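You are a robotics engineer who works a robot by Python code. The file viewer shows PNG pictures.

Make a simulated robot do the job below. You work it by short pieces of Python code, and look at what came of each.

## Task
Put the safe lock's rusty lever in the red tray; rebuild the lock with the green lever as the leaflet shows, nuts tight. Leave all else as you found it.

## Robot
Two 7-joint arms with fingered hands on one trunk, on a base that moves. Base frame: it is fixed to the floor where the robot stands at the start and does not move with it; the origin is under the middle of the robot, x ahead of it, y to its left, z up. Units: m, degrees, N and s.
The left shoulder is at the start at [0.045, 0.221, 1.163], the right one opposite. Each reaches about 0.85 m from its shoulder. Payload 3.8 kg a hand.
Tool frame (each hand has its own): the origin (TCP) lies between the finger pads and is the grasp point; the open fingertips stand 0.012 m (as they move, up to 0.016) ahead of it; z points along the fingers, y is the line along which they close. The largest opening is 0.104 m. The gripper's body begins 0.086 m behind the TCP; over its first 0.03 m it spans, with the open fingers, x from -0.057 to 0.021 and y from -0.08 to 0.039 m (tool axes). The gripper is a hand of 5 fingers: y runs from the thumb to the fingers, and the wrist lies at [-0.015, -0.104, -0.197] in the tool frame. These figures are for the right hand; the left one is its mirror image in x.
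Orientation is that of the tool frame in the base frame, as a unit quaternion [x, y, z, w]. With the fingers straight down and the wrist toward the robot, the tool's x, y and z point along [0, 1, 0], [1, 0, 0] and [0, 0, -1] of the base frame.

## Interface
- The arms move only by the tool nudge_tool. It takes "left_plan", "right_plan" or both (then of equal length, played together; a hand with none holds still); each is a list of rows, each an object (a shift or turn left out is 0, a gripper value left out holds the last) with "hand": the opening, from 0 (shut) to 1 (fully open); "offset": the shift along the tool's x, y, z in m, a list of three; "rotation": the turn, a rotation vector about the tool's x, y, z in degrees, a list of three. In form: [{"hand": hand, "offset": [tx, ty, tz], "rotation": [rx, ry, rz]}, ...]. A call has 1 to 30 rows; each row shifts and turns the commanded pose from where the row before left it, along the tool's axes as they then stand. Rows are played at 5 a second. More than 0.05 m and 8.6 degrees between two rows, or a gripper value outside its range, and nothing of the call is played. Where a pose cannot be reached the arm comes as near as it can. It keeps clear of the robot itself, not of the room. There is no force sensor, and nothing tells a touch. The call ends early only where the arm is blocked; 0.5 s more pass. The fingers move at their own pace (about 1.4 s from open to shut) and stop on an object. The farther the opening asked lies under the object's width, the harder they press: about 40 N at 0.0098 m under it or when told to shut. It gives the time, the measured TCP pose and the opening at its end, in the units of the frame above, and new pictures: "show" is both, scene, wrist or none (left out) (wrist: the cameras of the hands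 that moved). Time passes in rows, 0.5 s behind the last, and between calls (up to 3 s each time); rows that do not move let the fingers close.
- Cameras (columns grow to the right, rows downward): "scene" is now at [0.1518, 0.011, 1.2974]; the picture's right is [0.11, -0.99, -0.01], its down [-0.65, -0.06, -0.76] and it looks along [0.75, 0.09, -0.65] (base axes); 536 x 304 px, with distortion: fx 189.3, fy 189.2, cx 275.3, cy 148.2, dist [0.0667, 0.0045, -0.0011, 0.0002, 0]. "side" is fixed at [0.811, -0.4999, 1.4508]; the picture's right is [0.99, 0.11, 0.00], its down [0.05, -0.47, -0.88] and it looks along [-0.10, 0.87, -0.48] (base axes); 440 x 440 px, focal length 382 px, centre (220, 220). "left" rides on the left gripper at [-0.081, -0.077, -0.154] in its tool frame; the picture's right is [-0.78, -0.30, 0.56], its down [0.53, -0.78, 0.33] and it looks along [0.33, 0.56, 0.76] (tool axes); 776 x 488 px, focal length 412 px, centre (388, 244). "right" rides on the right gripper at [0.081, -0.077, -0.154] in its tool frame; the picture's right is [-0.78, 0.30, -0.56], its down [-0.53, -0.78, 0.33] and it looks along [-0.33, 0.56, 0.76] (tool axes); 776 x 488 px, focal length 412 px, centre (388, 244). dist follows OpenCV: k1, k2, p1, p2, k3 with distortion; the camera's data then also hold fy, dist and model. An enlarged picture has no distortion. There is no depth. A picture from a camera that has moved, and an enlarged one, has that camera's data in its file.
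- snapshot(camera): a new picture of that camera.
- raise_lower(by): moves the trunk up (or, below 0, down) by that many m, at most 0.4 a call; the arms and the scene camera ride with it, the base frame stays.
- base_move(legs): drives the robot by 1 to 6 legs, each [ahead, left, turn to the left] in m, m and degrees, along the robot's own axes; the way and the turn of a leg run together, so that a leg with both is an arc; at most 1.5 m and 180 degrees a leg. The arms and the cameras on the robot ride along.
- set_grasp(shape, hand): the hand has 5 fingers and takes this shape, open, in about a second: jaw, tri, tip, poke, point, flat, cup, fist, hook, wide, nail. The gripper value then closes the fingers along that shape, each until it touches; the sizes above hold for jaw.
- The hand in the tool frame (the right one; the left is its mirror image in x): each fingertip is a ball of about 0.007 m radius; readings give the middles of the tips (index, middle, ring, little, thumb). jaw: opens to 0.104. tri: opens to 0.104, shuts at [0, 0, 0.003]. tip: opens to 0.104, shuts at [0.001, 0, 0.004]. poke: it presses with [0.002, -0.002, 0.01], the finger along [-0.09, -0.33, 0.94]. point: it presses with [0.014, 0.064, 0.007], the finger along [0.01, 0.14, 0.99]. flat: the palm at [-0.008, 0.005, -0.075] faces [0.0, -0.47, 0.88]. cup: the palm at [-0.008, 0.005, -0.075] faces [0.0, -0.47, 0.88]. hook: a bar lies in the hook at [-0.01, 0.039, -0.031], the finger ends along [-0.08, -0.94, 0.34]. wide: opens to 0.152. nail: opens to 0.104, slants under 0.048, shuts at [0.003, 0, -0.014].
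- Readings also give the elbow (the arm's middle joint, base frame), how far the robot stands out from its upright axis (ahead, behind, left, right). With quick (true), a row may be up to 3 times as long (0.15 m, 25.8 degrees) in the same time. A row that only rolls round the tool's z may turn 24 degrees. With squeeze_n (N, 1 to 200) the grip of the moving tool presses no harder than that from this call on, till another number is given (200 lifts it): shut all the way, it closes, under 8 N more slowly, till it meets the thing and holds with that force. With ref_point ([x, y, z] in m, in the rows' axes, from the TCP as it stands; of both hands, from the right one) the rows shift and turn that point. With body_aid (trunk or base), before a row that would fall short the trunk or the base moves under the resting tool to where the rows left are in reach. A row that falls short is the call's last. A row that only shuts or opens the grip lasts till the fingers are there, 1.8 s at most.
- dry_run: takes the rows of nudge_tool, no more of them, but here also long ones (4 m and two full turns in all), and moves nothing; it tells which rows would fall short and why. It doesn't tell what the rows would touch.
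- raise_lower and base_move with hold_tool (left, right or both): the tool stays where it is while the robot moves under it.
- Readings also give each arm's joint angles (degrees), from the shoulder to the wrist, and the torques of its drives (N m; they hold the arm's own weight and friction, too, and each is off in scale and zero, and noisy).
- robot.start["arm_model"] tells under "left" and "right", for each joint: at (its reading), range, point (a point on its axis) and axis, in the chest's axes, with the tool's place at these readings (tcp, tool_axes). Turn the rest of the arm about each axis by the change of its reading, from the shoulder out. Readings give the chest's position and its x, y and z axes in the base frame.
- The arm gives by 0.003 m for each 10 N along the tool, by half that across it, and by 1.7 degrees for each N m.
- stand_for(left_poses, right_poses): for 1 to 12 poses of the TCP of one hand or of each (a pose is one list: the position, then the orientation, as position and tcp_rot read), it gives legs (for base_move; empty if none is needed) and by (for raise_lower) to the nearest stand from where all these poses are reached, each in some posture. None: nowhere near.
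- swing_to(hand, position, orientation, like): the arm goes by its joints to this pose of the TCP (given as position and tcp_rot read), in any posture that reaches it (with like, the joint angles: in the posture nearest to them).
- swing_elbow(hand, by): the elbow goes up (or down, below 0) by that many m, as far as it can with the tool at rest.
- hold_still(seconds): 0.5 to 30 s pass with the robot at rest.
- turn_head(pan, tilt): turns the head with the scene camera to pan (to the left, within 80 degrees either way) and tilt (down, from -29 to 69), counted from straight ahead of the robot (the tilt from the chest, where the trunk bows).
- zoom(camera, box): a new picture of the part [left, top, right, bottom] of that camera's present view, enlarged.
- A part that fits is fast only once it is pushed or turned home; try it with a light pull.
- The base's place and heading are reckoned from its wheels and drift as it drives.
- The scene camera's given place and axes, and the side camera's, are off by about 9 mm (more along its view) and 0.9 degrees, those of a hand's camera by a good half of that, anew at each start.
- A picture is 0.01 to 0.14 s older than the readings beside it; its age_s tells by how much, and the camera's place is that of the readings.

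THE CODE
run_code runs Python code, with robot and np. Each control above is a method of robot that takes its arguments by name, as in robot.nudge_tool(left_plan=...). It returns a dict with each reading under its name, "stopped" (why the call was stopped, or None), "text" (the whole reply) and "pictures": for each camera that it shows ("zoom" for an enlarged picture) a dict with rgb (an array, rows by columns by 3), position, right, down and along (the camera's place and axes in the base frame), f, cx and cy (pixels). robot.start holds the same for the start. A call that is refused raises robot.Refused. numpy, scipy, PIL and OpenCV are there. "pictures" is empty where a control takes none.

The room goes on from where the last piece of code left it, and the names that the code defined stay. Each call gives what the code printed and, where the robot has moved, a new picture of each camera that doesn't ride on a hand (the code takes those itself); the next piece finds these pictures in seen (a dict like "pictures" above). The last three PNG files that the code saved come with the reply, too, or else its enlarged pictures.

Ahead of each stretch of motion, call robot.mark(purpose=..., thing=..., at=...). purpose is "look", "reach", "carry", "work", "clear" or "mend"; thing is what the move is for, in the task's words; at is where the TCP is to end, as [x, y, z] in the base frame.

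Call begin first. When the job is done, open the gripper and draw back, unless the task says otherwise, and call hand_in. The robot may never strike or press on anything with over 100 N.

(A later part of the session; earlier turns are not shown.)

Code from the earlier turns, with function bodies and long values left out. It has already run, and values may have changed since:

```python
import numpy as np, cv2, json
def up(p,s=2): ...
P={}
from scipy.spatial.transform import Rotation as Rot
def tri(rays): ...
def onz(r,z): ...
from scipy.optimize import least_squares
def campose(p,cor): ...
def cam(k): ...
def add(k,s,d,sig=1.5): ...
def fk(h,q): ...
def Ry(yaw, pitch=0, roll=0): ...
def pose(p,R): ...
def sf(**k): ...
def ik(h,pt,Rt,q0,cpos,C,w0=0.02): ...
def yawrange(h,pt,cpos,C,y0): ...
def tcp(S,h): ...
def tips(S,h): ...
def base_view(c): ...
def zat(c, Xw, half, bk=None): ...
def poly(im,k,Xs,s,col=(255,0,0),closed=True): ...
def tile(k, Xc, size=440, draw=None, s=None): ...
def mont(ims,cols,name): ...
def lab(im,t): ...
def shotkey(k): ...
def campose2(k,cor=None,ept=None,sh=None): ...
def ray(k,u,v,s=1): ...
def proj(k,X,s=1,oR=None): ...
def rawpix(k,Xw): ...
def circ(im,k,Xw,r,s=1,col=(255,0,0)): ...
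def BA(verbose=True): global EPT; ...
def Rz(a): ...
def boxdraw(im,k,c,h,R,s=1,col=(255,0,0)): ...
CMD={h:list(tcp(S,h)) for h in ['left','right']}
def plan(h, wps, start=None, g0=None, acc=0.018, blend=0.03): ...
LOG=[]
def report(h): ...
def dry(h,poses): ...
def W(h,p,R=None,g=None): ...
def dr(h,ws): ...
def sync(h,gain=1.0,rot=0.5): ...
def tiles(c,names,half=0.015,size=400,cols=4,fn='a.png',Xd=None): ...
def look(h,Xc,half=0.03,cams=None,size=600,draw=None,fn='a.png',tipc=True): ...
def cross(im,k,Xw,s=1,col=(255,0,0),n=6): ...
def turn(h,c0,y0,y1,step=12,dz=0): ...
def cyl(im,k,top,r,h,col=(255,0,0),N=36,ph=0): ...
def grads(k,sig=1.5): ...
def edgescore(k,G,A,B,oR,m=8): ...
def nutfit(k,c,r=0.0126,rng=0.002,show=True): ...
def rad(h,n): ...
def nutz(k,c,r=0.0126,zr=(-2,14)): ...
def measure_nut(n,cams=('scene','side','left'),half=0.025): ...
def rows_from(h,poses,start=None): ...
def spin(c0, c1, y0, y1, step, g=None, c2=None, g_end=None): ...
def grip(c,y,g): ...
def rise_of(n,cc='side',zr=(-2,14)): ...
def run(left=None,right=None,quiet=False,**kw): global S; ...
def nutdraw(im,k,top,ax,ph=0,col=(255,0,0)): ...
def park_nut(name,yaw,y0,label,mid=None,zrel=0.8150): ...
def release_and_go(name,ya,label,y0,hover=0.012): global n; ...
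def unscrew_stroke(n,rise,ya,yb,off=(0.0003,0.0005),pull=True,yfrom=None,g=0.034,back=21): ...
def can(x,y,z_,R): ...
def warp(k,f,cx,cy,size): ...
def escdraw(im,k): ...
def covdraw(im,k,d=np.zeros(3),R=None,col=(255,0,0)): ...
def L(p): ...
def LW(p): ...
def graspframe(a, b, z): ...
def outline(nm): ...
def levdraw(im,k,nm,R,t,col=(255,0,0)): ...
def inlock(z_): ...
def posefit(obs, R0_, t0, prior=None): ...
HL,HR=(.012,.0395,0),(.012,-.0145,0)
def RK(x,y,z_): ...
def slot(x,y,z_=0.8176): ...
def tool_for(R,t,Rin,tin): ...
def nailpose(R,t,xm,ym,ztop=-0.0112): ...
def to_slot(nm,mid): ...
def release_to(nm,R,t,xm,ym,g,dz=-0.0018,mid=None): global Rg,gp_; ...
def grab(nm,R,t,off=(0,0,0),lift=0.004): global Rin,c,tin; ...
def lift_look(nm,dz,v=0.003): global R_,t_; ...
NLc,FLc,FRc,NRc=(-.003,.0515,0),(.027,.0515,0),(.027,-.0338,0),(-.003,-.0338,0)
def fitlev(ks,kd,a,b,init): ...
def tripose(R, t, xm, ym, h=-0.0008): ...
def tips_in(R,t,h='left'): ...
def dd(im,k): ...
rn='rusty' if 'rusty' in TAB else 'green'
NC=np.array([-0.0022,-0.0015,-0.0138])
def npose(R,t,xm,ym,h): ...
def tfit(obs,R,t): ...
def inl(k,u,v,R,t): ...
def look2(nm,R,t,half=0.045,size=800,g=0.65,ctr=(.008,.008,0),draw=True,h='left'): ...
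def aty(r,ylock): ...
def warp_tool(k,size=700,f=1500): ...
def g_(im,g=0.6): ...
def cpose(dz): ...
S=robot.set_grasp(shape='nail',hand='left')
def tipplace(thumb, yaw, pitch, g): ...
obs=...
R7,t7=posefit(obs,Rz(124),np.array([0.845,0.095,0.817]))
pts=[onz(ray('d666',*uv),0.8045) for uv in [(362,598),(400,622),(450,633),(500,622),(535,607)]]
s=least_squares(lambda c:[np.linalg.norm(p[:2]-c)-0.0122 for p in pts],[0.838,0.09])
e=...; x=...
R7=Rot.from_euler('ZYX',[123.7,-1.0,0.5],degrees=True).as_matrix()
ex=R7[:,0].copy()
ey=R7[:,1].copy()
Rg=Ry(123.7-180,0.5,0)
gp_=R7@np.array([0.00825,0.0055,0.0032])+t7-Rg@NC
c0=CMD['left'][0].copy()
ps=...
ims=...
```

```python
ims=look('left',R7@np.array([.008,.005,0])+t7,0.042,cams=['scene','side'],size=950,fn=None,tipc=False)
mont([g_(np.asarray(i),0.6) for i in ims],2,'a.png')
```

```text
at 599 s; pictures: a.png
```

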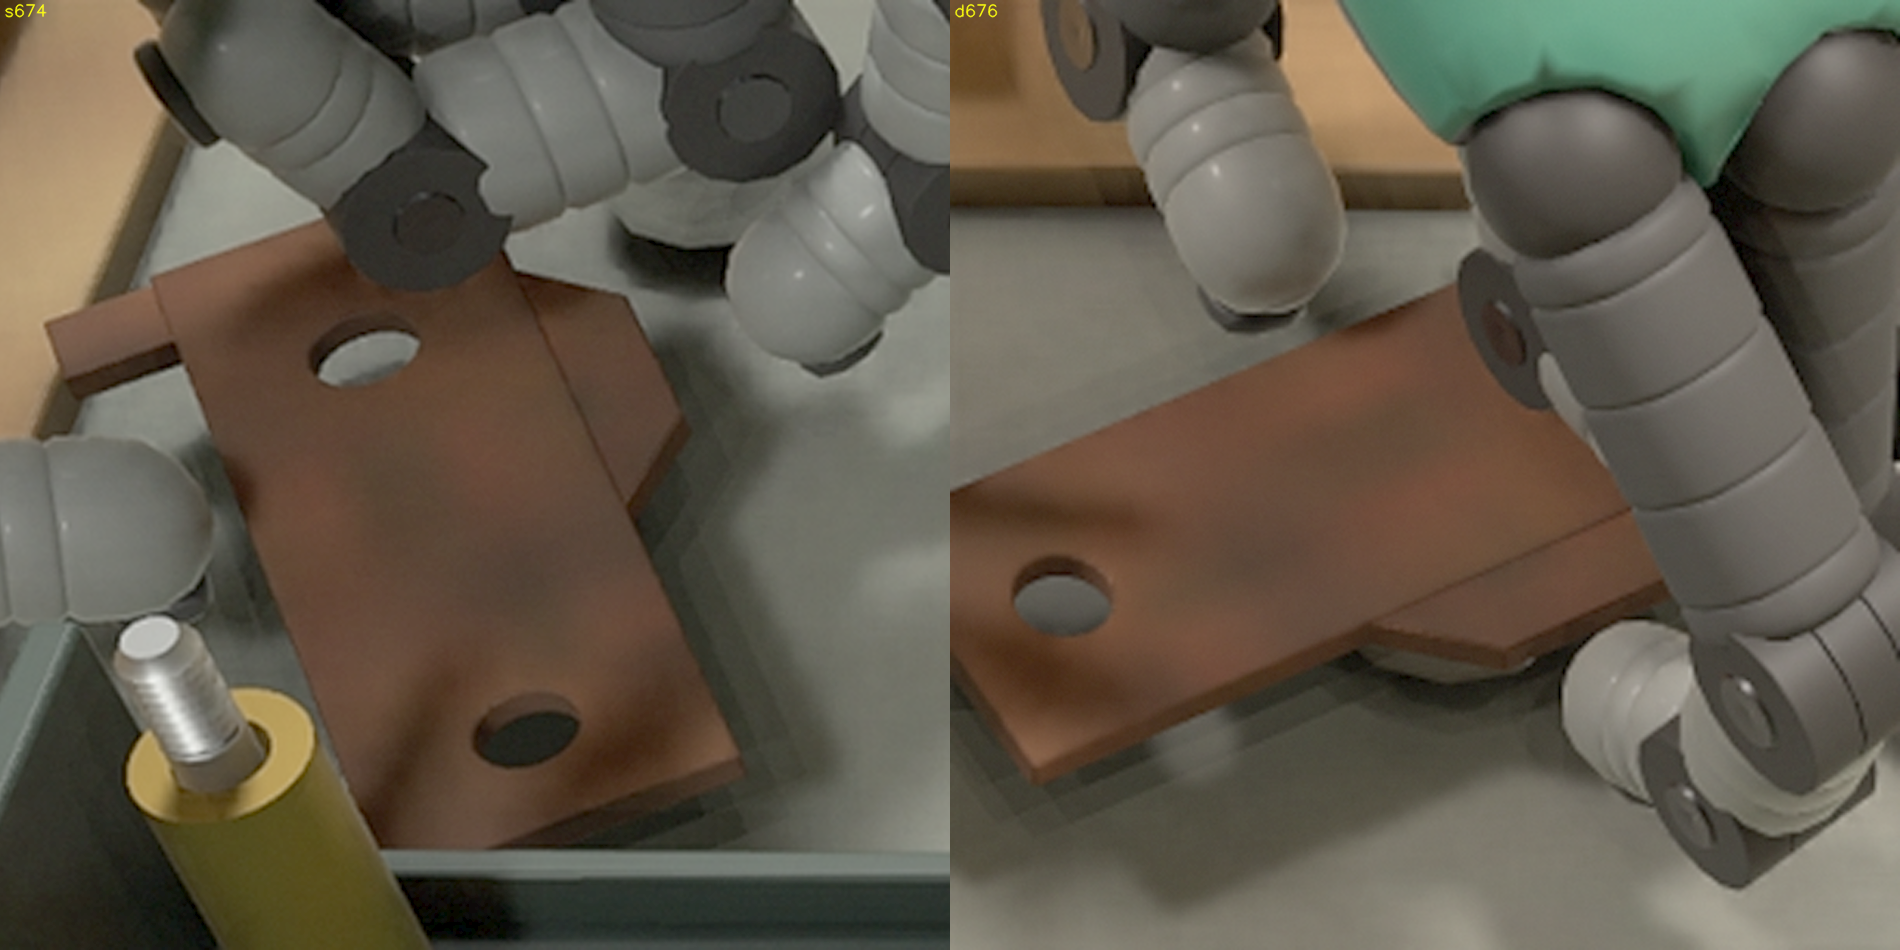

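```python
for nm,a,b in (('index',(803,288),(687,695)),('thumb',(125,530),(307,222)),('thumb nail near corner',(203,612),(275,326)),('HL',(526,729),(112,594)),('belly L',(684,412),(553,651)),('NL',(740,752),(85,766)),('root',(627,501),(420,624))):
    x,e=tri([ray('s674',*a),ray('d676',*b)]); print(nm,np.round(R7.T@(x-t7)*1000,1),np.round(np.array(e)*1000,1))
for k,r_ in (('s674',77),('s674',90),('d676',75),('d676',87)): print(r_/P[k]['f']*np.linalg.norm(P[k]['position']-t7)*1000)
```

```text
index [-24.5   4.5   6.4] [0. 0.]
thumb [36.2  4.7  5.4] [0.2 0.2]
thumb nail near corner [33.   9.5 -2.1] [0.1 0.1]
HL [12.1 39.4 -0.2] [0.2 0.2]
belly L [-11.    8.7   0.6] [0.4 0.4]
NL [-3.  51.2  0.1] [0.3 0.3]
root [-3.3 17.4  0.6] [0.4 0.4]
7.255225465241169
8.480133660671497
7.014038051893214
8.13628414019613
at 599 s; pictures: none, as the robot has not moved
```

```python
c=CMD['left'][0]+ex*0.001+ey*0.0006+[0,0,-0.0032]
run(left=[W('left',c,Rg,None),W('left',c,Rg,None),W('left',c,Rg,0.0)],squeeze_n=5); tips_in(R7,t7); T=tips(S,'left')[[0,4]]; print('tip distance - width',np.linalg.norm(T[0]-T[1])*1000-37.5)
pt,Rt=tcp(S,'left'); Rin=Rt.T@R7; tin=Rt.T@(t7-pt)
ims=look('left',R7@np.array([.008,.005,0])+t7,0.042,cams=['scene','side'],size=950,fn=None,tipc=False,draw=lambda im,k:levdraw(im,k,rn,R7,t7))
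mont([g_(np.asarray(i),0.6) for i in ims],2,'a.png')
```

```text
left t=602.9 cmd=[0.8376 0.0973 0.8022] err_mm=[ 0.6 -0.7  1.7] err_deg=[-0.1   0.    0.13] w=0.0345 q=[104.8, 75.7, -82.8, 118.8, 99.5, -56.1, -15.7] tq=[10.83, 1.43, 9.59, -0.58, 0.25, 0.63, 0.15] stopped=None
tips in lever frame [[-15.8, 6.0, 4.4], [32.9, 4.9, 2.1]]
tip distance - width 11.223095139779467
at 603 s; pictures: scene, side, a.png
```

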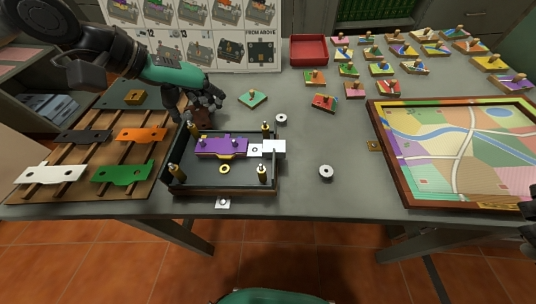

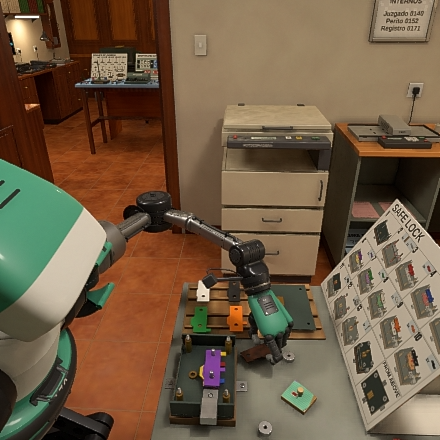

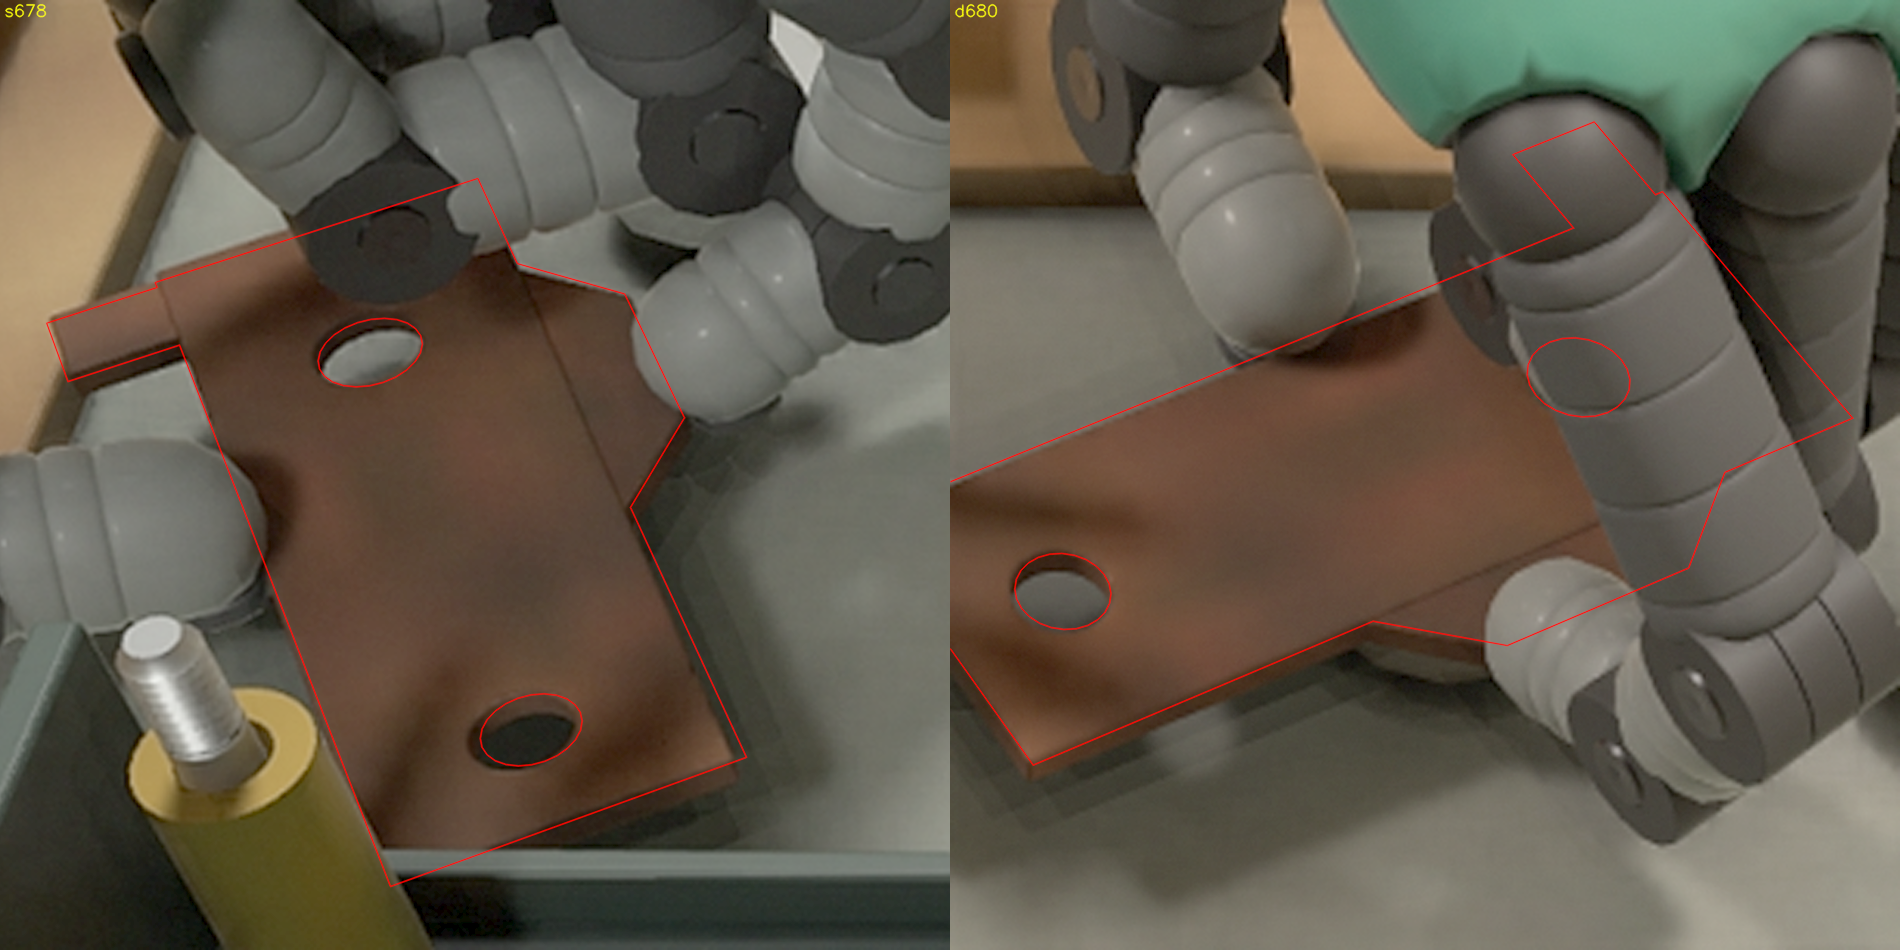

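```python
for nm,a,b in (('index',(710,345),(612,633)),('thumb',(175,533),(320,265))):
    x,e=tri([ray('s678',*a),ray('d680',*b)]); print(nm,np.round(R7.T@(x-t7)*1000,1),np.round(np.array(e)*1000,1))
def gapw(w): T=tips(S,'left')[[0,4]]; print('tip distance - width',round(np.linalg.norm(T[0]-T[1])*1000-w,1),'w',S['left_gripper_width'])
run(left=plan('left',[(CMD['left'][0]+[0,0,.006],None,None,0.002)])); gapw(37.5)
pt,Rt=tcp(S,'left'); R_,t_=Rt@Rin,pt+Rt@tin
ims=look('left',R7@np.array([.008,.005,0.004])+t7,0.042,cams=['scene','side'],size=950,fn=None,tipc=False,draw=lambda im,k:levdraw(im,k,rn,R_,t_))
mont([g_(np.asarray(i),0.6) for i in ims],2,'a.png')
```

```text
index [-14.9   5.6   4.7] [0. 0.]
thumb [32.7  5.4  3.7] [0. 0.]
left t=606.1 cmd=[0.8376 0.0973 0.8082] err_mm=[ 0.4 -0.   0.8] err_deg=[-0.1   0.    0.13] w=0.0315 q=[105.1, 75.8, -82.3, 118.8, 99.9, -56.7, -15.5] tq=[11.13, 0.84, 9.93, -0.96, 0.14, 0.71, 0.16] stopped=None
tip distance - width 10.5 w 0.0315
at 606 s; pictures: scene, side, a.png
```

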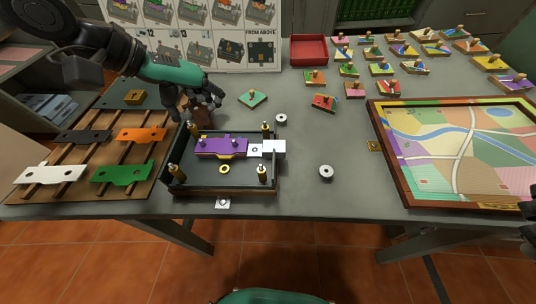

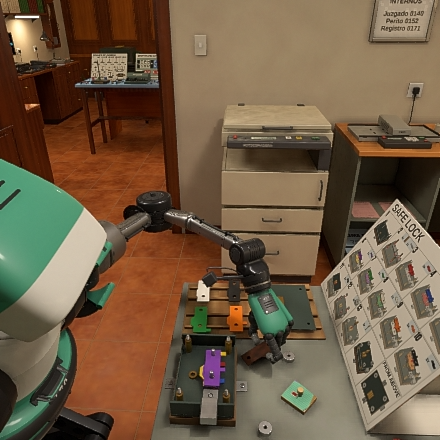

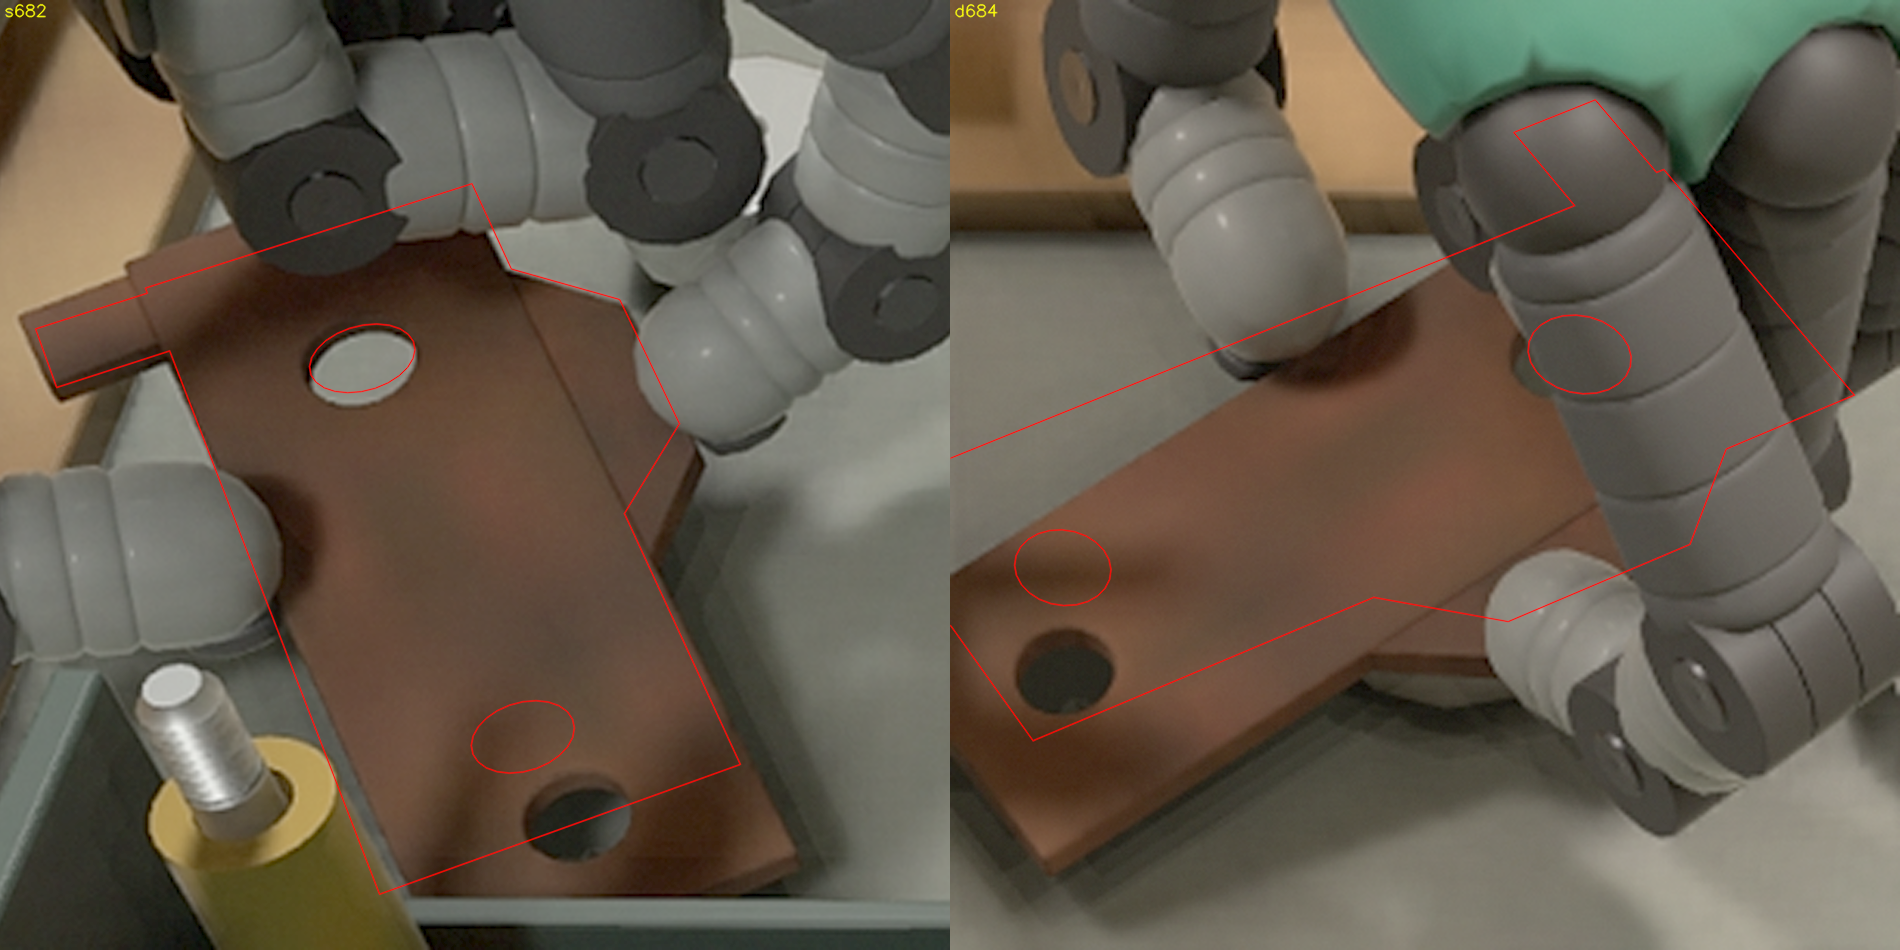

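```python
obs=[(FRc,'s682',126,263),(HR,'s682',360,364),(HL,'s682',578,817),(NLc,'s682',797,850),((.037,-.033,0),'s682',20,315),((.037,-.024,0),'s682',48,384),((-.0105,.008,0),'s682',700,455),((-.003,.017,0),'s682',651,553),((-.003,-.020,0),'s682',511,272),
(NLc,'d684',100,858),(HL,'d684',114,671),((-.003,.017,0),'d684',415,655)]
R8,t8=posefit(obs,R7,t7); print(t8, Rot.from_matrix(R8).as_euler('ZYX',degrees=True))
for nm,p_ in (('NL',NLc),('FL',FLc),('NR',NRc),('FR',FRc),('belly',(-.0105,.0055,0)),('far mid',(.027,.0055,0))): print(nm,np.round((R8@np.array(p_)+t8)*1000,1))
for nm,a,b in (('index',(714,367),(612,624)),('thumb',(190,558),(310,272))):
    x,e=tri([ray('s682',*a),ray('d684',*b)]); print(nm,np.round(x*1000,1),np.round(R8.T@(x-t8)*1000,1),np.round(np.array(e)*1000,1))
ims=look('left',R7@np.array([.008,.005,0.004])+t7,0.05,cams=['scene','side','left'],size=660,fn=None,tipc=False,draw=lambda im,k:levdraw(im,k,rn,R8,t8))
mont([g_(np.asarray(i),0.6) for i in ims],3,'a.png')
```

```text
res [ 1.  6.  4.  0.  2. -2.  5.  5. -3. -2.  1.  1. -0.  2.  4.  7. -4. -8. -6. -2.  2. -8.  9. -2.]
[0.8447 0.0933 0.8182] [125.5166  -1.0725 -10.5526]
NL [805.1  61.6 808.7]
FL [787.7  86.  809.3]
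NR [873.5 110.1 824.4]
FR [856.1 134.5 824.9]
belly [846.4  81.6 817. ]
far mid [824.6 112.1 817.7]
index [848.5  78.1 823.6] [-14.5   4.6   6.6] [0.1 0.1]
thumb [821.5 115.9 823.8] [31.9  4.7  6. ] [0.1 0.1]
at 609 s; pictures: a.png
```

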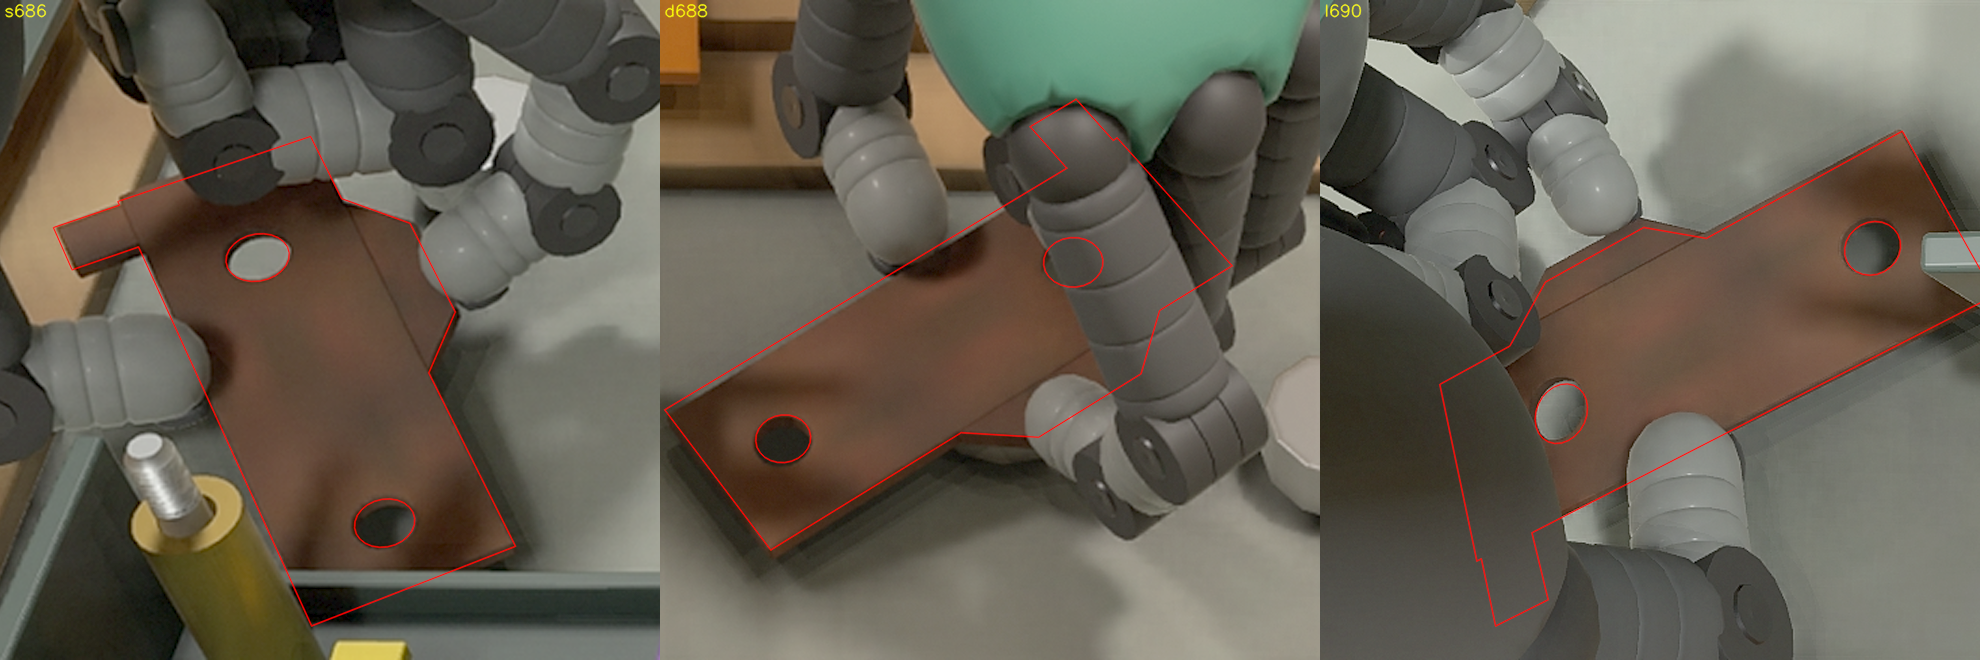

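```python
for i,l in enumerate(LOG[:68]): print(i,l[0],np.round(l[1],4),np.round(l[3],1),l[5])
```

```text
0 right [0.6985 0.0074 0.947 ] [2.4 2.  1.1] 0.0296
1 right [0.6985 0.0079 0.91  ] [-0.7 -1.6 -0.6] 0.022
2 right [0.6988 0.0079 0.9103] [-0.9 -0.7 -1.2] 0.0039
3 right [0.6988 0.0084 0.9363] [ 0.4 -0.9 -0.2] 0.0036
4 right [ 0.62 -0.36  1.  ] [-1.6 -1.9 -0.7] 0.0028
5 left [0.762  0.0761 0.9032] [-0.7 -1.1 -0.6] 0.0416
6 left [0.7625 0.0754 0.8738] [-0.3 -0.1  0.5] 0.034
7 left [0.7625 0.0754 0.8728] [-1.2 -0.7 -0.7] 0.0059
8 left [0.7625 0.0754 0.8728] [0.7 5.  6.5] 0.0
9 left [0.7625 0.0754 0.8738] [-0.8  0.4  0.5] 0.0414
10 left [0.7628 0.0754 0.8724] [-0.7 -0.1  2.2] 0.0069
11 left [0.7628 0.0754 0.8734] [-0.   0.8  0. ] 0.0058
12 left [0.7628 0.0754 0.8739] [-1.5  0.7  0.5] 0.0057
13 left [0.7628 0.0754 0.8739] [-1.2  0.5  0.2] 0.0349
14 left [0.763  0.0754 0.8768] [ 0.8  1.5 -1.1] 0.013
15 left [0.763  0.0754 0.8778] [-0.2  0.4 -1.5] 0.0154
16 left [0.763  0.0754 0.8783] [-0.1  0.1 -1.3] 0.0153
17 left [0.763  0.0754 0.879 ] [-0.4  0.  -0.1] 0.0167
18 left [0.838  0.085  0.8185] [ 0.4 -0.4 -1.4] 0.0364
19 left [0.7859 0.0239 0.9225] [-0.1  1.1 -0.3] 0.0364
20 left [0.7748 0.0513 0.8873] [-0.7 -2.3 -1.1] 0.0414
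21 left [0.772  0.0611 0.8778] [-1.8  0.5  0.4] 0.0361
22 left [0.7723 0.0611 0.8754] [-0.3  0.3 -0.7] 0.0201
23 left [0.8396 0.0857 0.8209] [-1.2  0.4 -1.6] 0.0202
24 left [0.8396 0.0857 0.8141] [-0.8 -1.6 -1.8] 0.0364
25 left [ 0.7706 -0.0523  0.9089] [-0.3 -0.7 -0.3] 0.0906
26 left [ 0.7709 -0.0523  0.8738] [-0.6 -2.8 -0.8] 0.0373
27 left [ 0.7711 -0.0503  0.8738] [-1.1 -0.9 -0.9] 0.0142
28 left [ 0.7711 -0.0513  0.8738] [-0.9  0.  -1. ] 0.0137
29 left [ 0.7711 -0.0513  0.8738] [0.7 0.2 0. ] 0.0134
30 left [ 0.7711 -0.0518  0.8743] [-0.3  0.7  0.4] 0.014
31 left [ 0.7711 -0.0518  0.8745] [-0.   0.4 -0.6] 0.0176
32 left [ 0.7711 -0.0518  0.8753] [ 0.5 -0.1 -1.2] 0.0171
33 left [ 0.7711 -0.0518  0.8753] [-0.   0.6 -0.2] 0.0173
34 left [ 0.7711 -0.0518  0.8761] [-0.3  1.   0.1] 0.0165
35 left [ 0.7711 -0.0518  0.876 ] [ 0.6  0.5 -0.1] 0.0183
36 left [ 0.7711 -0.0518  0.8792] [ 0.2  1.  -1.2] 0.0183
37 left [ 0.842 -0.075  0.815] [-0.4  0.8 -0.8] 0.0171
38 left [ 0.842  -0.075   0.8143] [-0.6  0.8  0.2] 0.0335
39 left [ 0.6873 -0.0571  0.8858] [ 0.4 -1.4 -0.4] 0.0337
40 left [ 0.687  -0.0558  0.8742] [-0.9 -1.6  0.8] 0.0165
41 left [ 0.6873 -0.0571  0.8743] [-0.9  0.2 -0.9] 0.0154
42 left [ 0.6873 -0.0571  0.8748] [-0.9  0.3 -2. ] 0.0169
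43 left [ 0.6873 -0.0571  0.8756] [-0.2 -0.6 -1.1] 0.016
44 left [ 0.6873 -0.0571  0.8756] [-1.2  1.2 -0.5] 0.0187
45 left [ 0.6873 -0.0571  0.8764] [ 0.4  0.7 -0.2] 0.0169
46 left [ 0.6873 -0.0571  0.8763] [-0.7 -1.7  0.1] 0.0165
47 left [ 0.6873 -0.0571  0.8795] [ 0.3 -0.9 -1.1] 0.0155
48 left [ 0.72   -0.16    0.8152] [ 0.5 -1.4 -2.6] 0.0164
49 left [ 0.72   -0.16    0.8152] [ 0.3 -1.3 -2.3] 0.0355
50 left [0.679  0.0704 0.886 ] [-1.  -0.7 -2.5] 0.0347
51 left [0.6787 0.0709 0.8742] [0.6 0.1 0.5] 0.0189
52 left [0.679  0.0704 0.8743] [-1.5 -0.1  1.8] 0.0168
53 left [0.679  0.0704 0.8748] [-0.2 -1.  -1. ] 0.0191
54 left [0.679  0.0704 0.8756] [-0.1  1.  -0.7] 0.0183
55 left [0.679  0.0704 0.8755] [ 2.6 -1.   0.3] 0.0183
56 left [0.679  0.0704 0.8763] [-0.3  0.3  0.3] 0.0173
57 left [0.679  0.0704 0.8763] [-0.2  0.7  0. ] 0.018
58 left [0.679  0.0704 0.8795] [ 0.8 -0.6  0.1] 0.0176
59 left [0.89  0.092 0.815] [ 1.5  0.6 -0.1] 0.0185
60 left [0.89   0.092  0.8138] [1.1 1.7 0.1] 0.0331
61 left [0.6973 0.0067 0.8878] [ 1.5 -1.6  0.7] 0.0469
62 left [0.6976 0.0067 0.8737] [1.1 0.8 0.5] 0.0287
63 left [0.6976 0.0067 0.8917] [ 2.5  0.1 -1.1] 0.0278
64 left [0.868  0.247  0.8305] [2.1 1.3 0.2] 0.0265
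65 left [0.868 0.247 0.83 ] [ 0.6 -0.5 -1.3] 0.0457
66 left [0.7405 0.0282 0.9045] [ 0.8 -0.6 -1.1] 0.0935
67 left [0.7405 0.0282 0.8675] [ 0.4 -0.2  0.8] 0.0542
at 609 s; pictures: none, as the robot has not moved
```

```python
c=CMD['left'][0]+[0,0,-0.0055]; c2=c+ey*0.0024+[0,0,-0.0012]
run(left=[W('left',(c+CMD['left'][0])/2,Rg,0.0),W('left',c,Rg,0.0),W('left',c,Rg,0.0),W('left',c,Rg,0.042),W('left',c2,Rg,0.042),W('left',c2,Rg,0.042)])
run(left=[W('left',c2,Rg,0.0),W('left',c2,Rg,0.0),W('left',c2,Rg,0.0)],squeeze_n=12); gapw(37.5); tips_in(R7,t7)
pt,Rt=tcp(S,'left'); Rin=Rt.T@R7; tin=Rt.T@(t7-pt)
ims=look('left',R7@np.array([.008,.005,0])+t7,0.042,cams=['scene','side'],size=950,fn=None,tipc=False,draw=lambda im,k:levdraw(im,k,rn,R7,t7))
mont([g_(np.asarray(i),0.6) for i in ims],2,'a.png')
```

```text
left t=613.0 cmd=[0.8356 0.096  0.8015] err_mm=[0.9 1.6 0.2] err_deg=[-0.1   0.    0.13] w=0.0427 q=[104.3, 75.9, -82.6, 119.3, 99.1, -55.9, -15.4] tq=[10.7, 1.48, 9.68, -0.71, 0.2, 0.65, 0.17] stopped=None
left t=614.7 cmd=[0.8356 0.096  0.8015] err_mm=[0.7 0.1 1.8] err_deg=[-0.07 -0.11  0.13] w=0.0261 q=[104.4, 75.9, -82.6, 119.3, 99.2, -56.0, -15.4] tq=[10.26, 1.12, 8.54, -0.61, 0.17, 0.62, 0.17] stopped=None
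tip distance - width 3.5 w 0.0261
tips in lever frame [[-11.2, 8.2, 2.9], [29.8, 7.3, 0.6]]
at 615 s; pictures: scene, side, a.png
```

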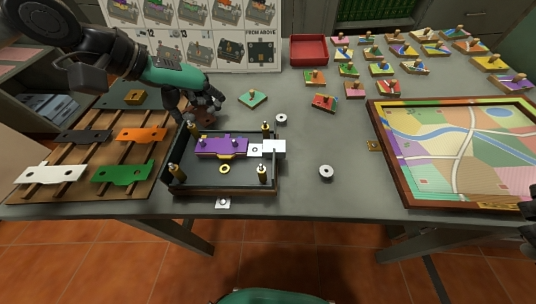

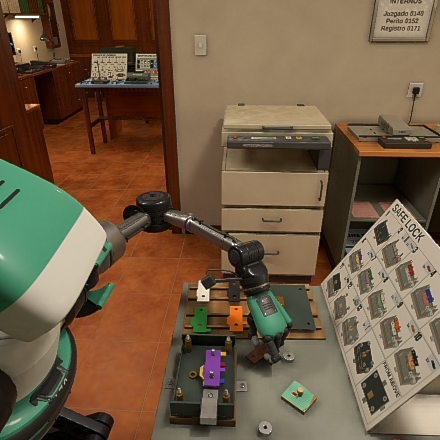

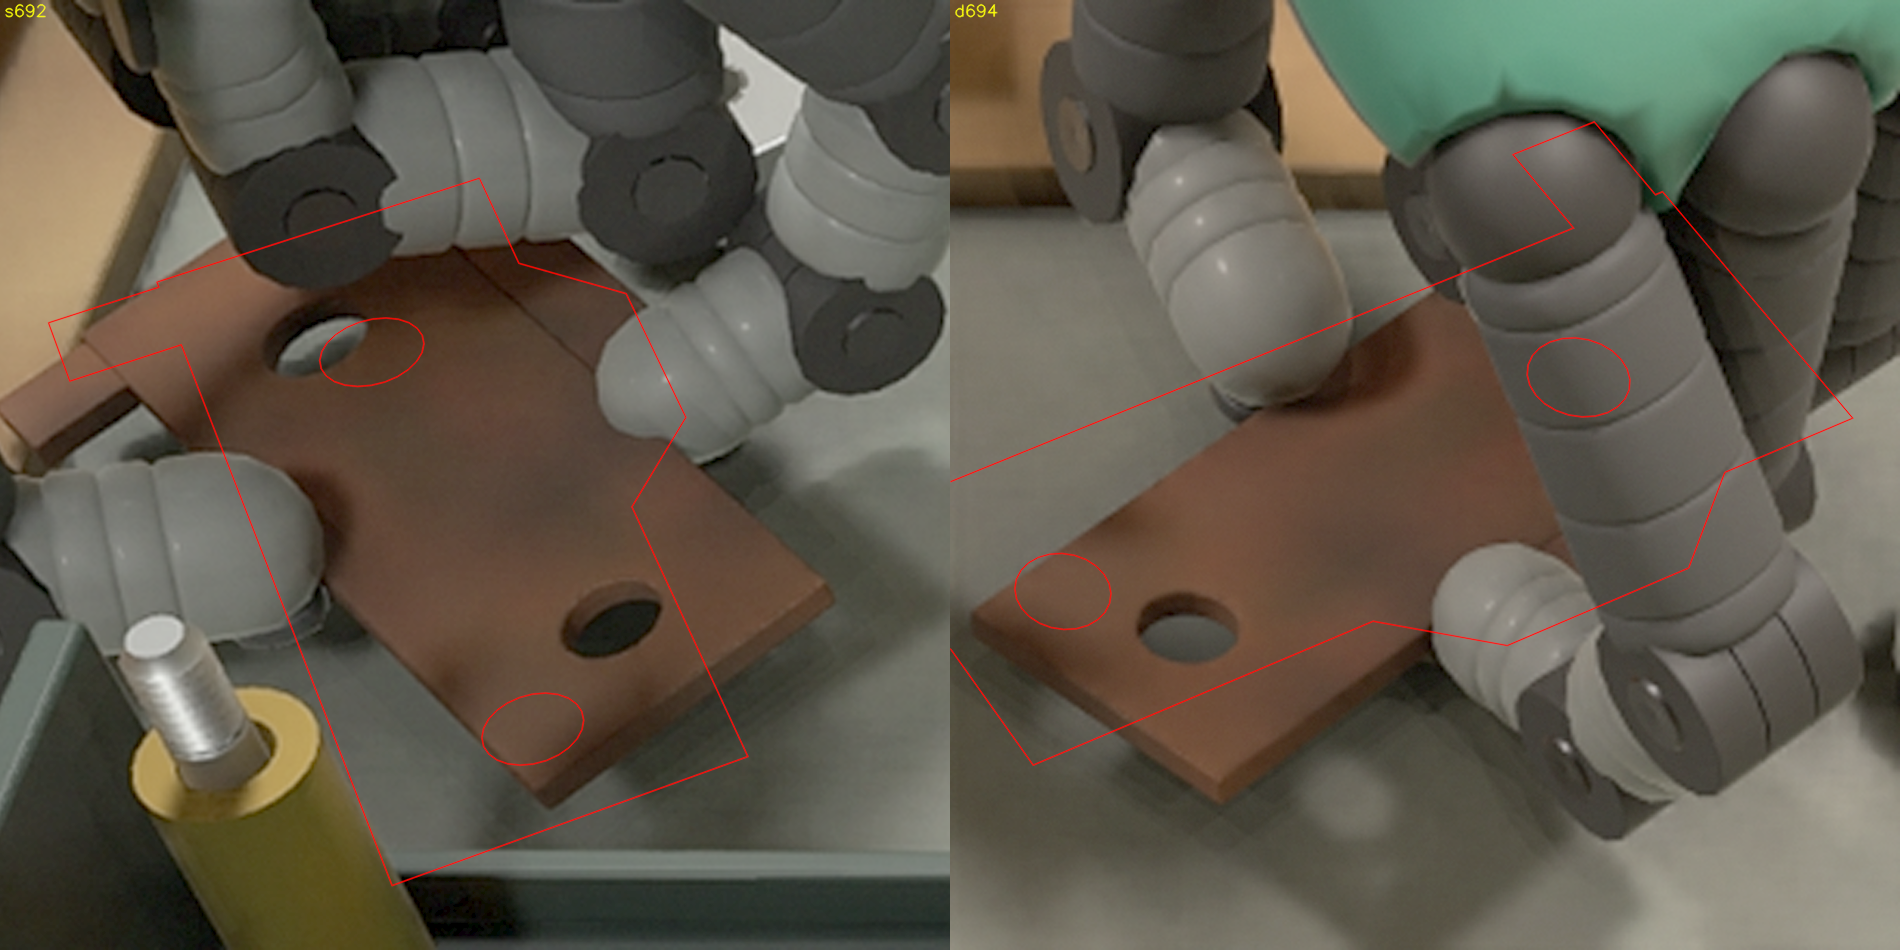

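```python
obs=[(FRc,'s692',83,341),(HR,'s692',316,338),(HL,'s692',611,619),(NLc,'s692',824,581),(FLc,'s692',540,791),((.037,-.024,0),'s692',28,447),
(NLc,'d694',269,785),(HL,'d694',238,628),(FLc,'d694',21,613)]
R9,t9=posefit(obs,Rz(140),t7); print(t9, Rot.from_matrix(R9).as_euler('ZYX',degrees=True))
for nm,a,b in (('index',(675,385),(558,617)),('thumb',(235,545),(312,318))):
    x,e=tri([ray('s692',*a),ray('d694',*b)]); print(nm,np.round(x*1000,1),np.round(R9.T@(x-t9)*1000,1),np.round(np.array(e)*1000,1))
pt,Rt=tcp(S,'left'); Rin=Rt.T@R9; tin=Rt.T@(t9-pt)
run(left=plan('left',[(CMD['left'][0]+[0,0,.012],None,None,0.004)])); gapw(30)
pt,Rt=tcp(S,'left'); R_,t_=Rt@Rin,pt+Rt@tin
ims=look('left',R_@np.array([.008,.008,0.0])+t_,0.05,cams=['scene','side'],size=950,fn=None,tipc=False,draw=lambda im,k:levdraw(im,k,rn,R_,t_))
mont([g_(np.asarray(i),0.6) for i in ims],2,'a.png')
```

```text
res [-4. -3. -1.  1.  3.  1.  7.  3. -1.  4.  5.  3.  4. -4.  2. -3. -1. -5.]
[0.8519 0.0988 0.8174] [138.8698   6.7931   3.078 ]
index [844.1  79.7 819.5] [-6.9 19.5  0.3] [0.1 0.1]
thumb [822.  112.  819.3] [30.8  9.9  5. ] [0.2 0.2]
left t=618.0 cmd=[0.8356 0.096  0.8135] err_mm=[1.2 0.9 0.4] err_deg=[-0.1   0.    0.13] w=0.025 q=[105.2, 75.9, -81.5, 119.3, 100.1, -57.5, -15.0] tq=[11.32, 0.86, 9.94, -0.71, 0.15, 0.68, 0.21] stopped=None
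tip distance - width 11.6 w 0.025
at 618 s; pictures: scene, side, a.png
```

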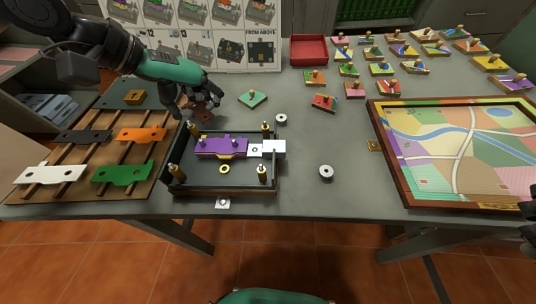

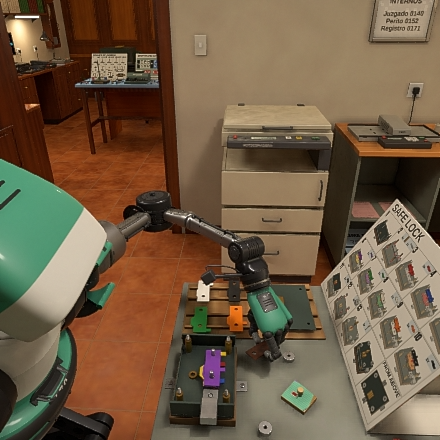

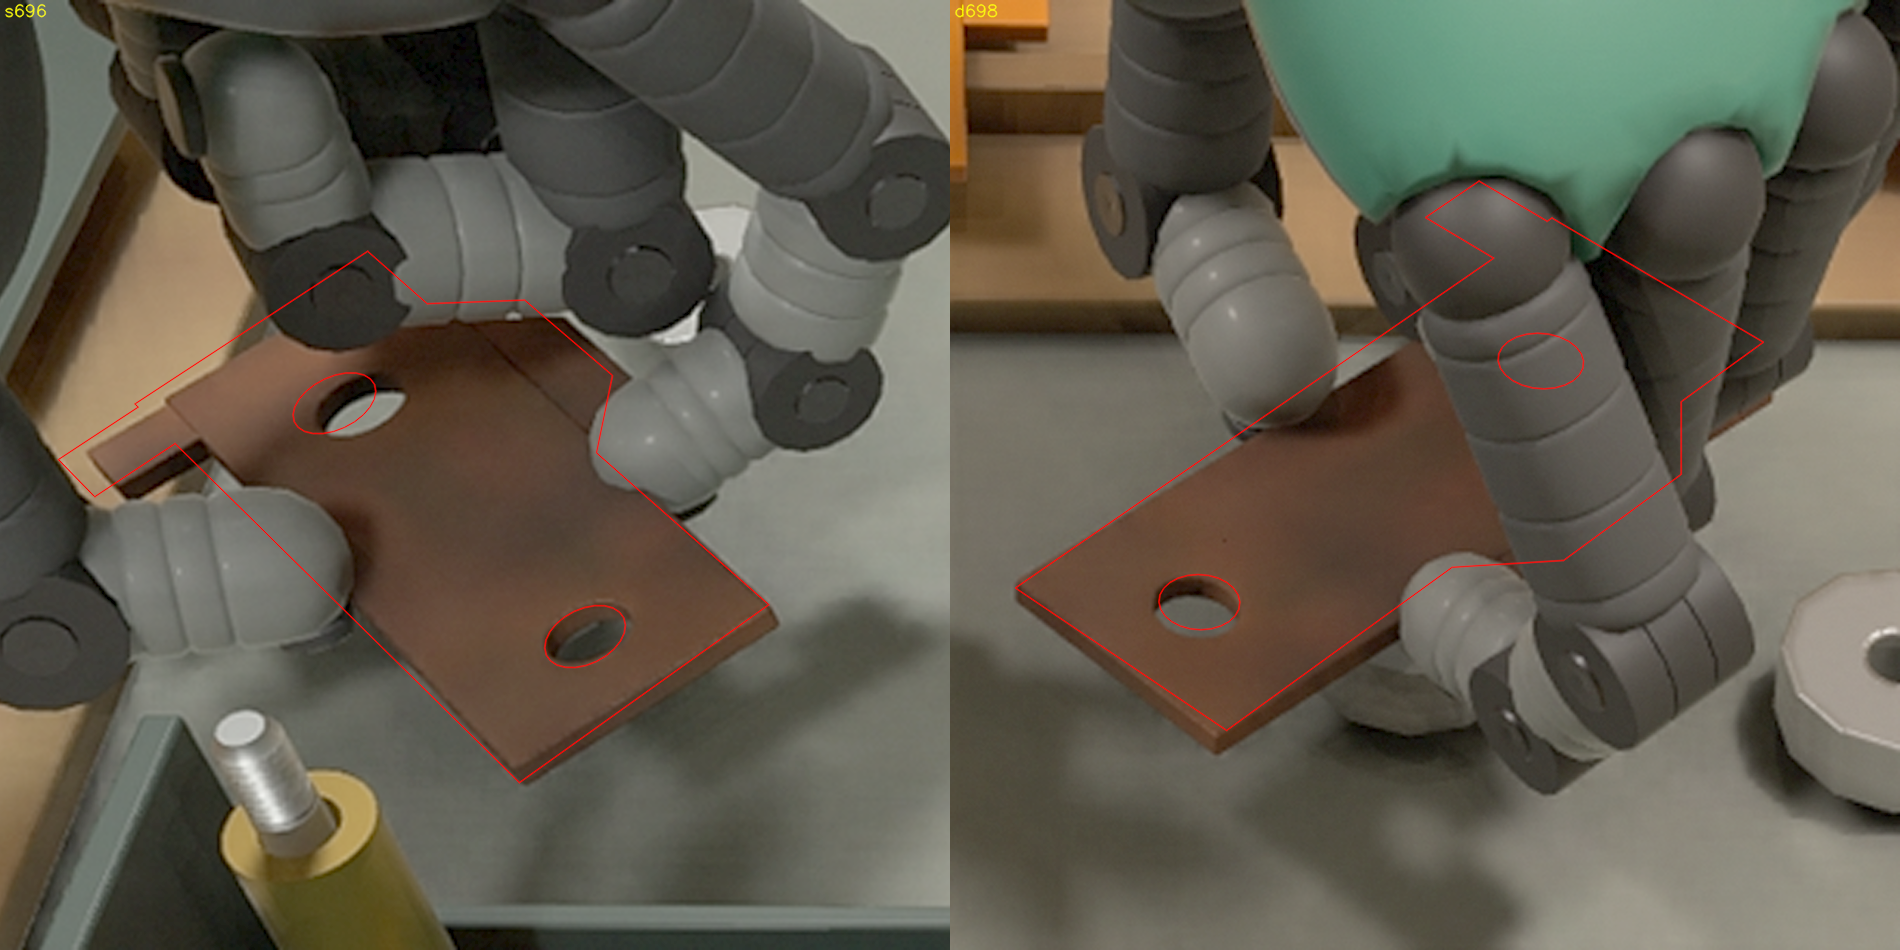

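```python
ims=look('left',R_@np.array([.008,.008,0.0])+t_,0.05,cams=['scene','side'],size=950,fn=None,tipc=False,draw=lambda im,k:levdraw(im,k,rn,R_,t_))
mont([g_(np.asarray(i),0.6) for i in ims],2,'a.png')
```

```text
at 621 s; pictures: a.png
```

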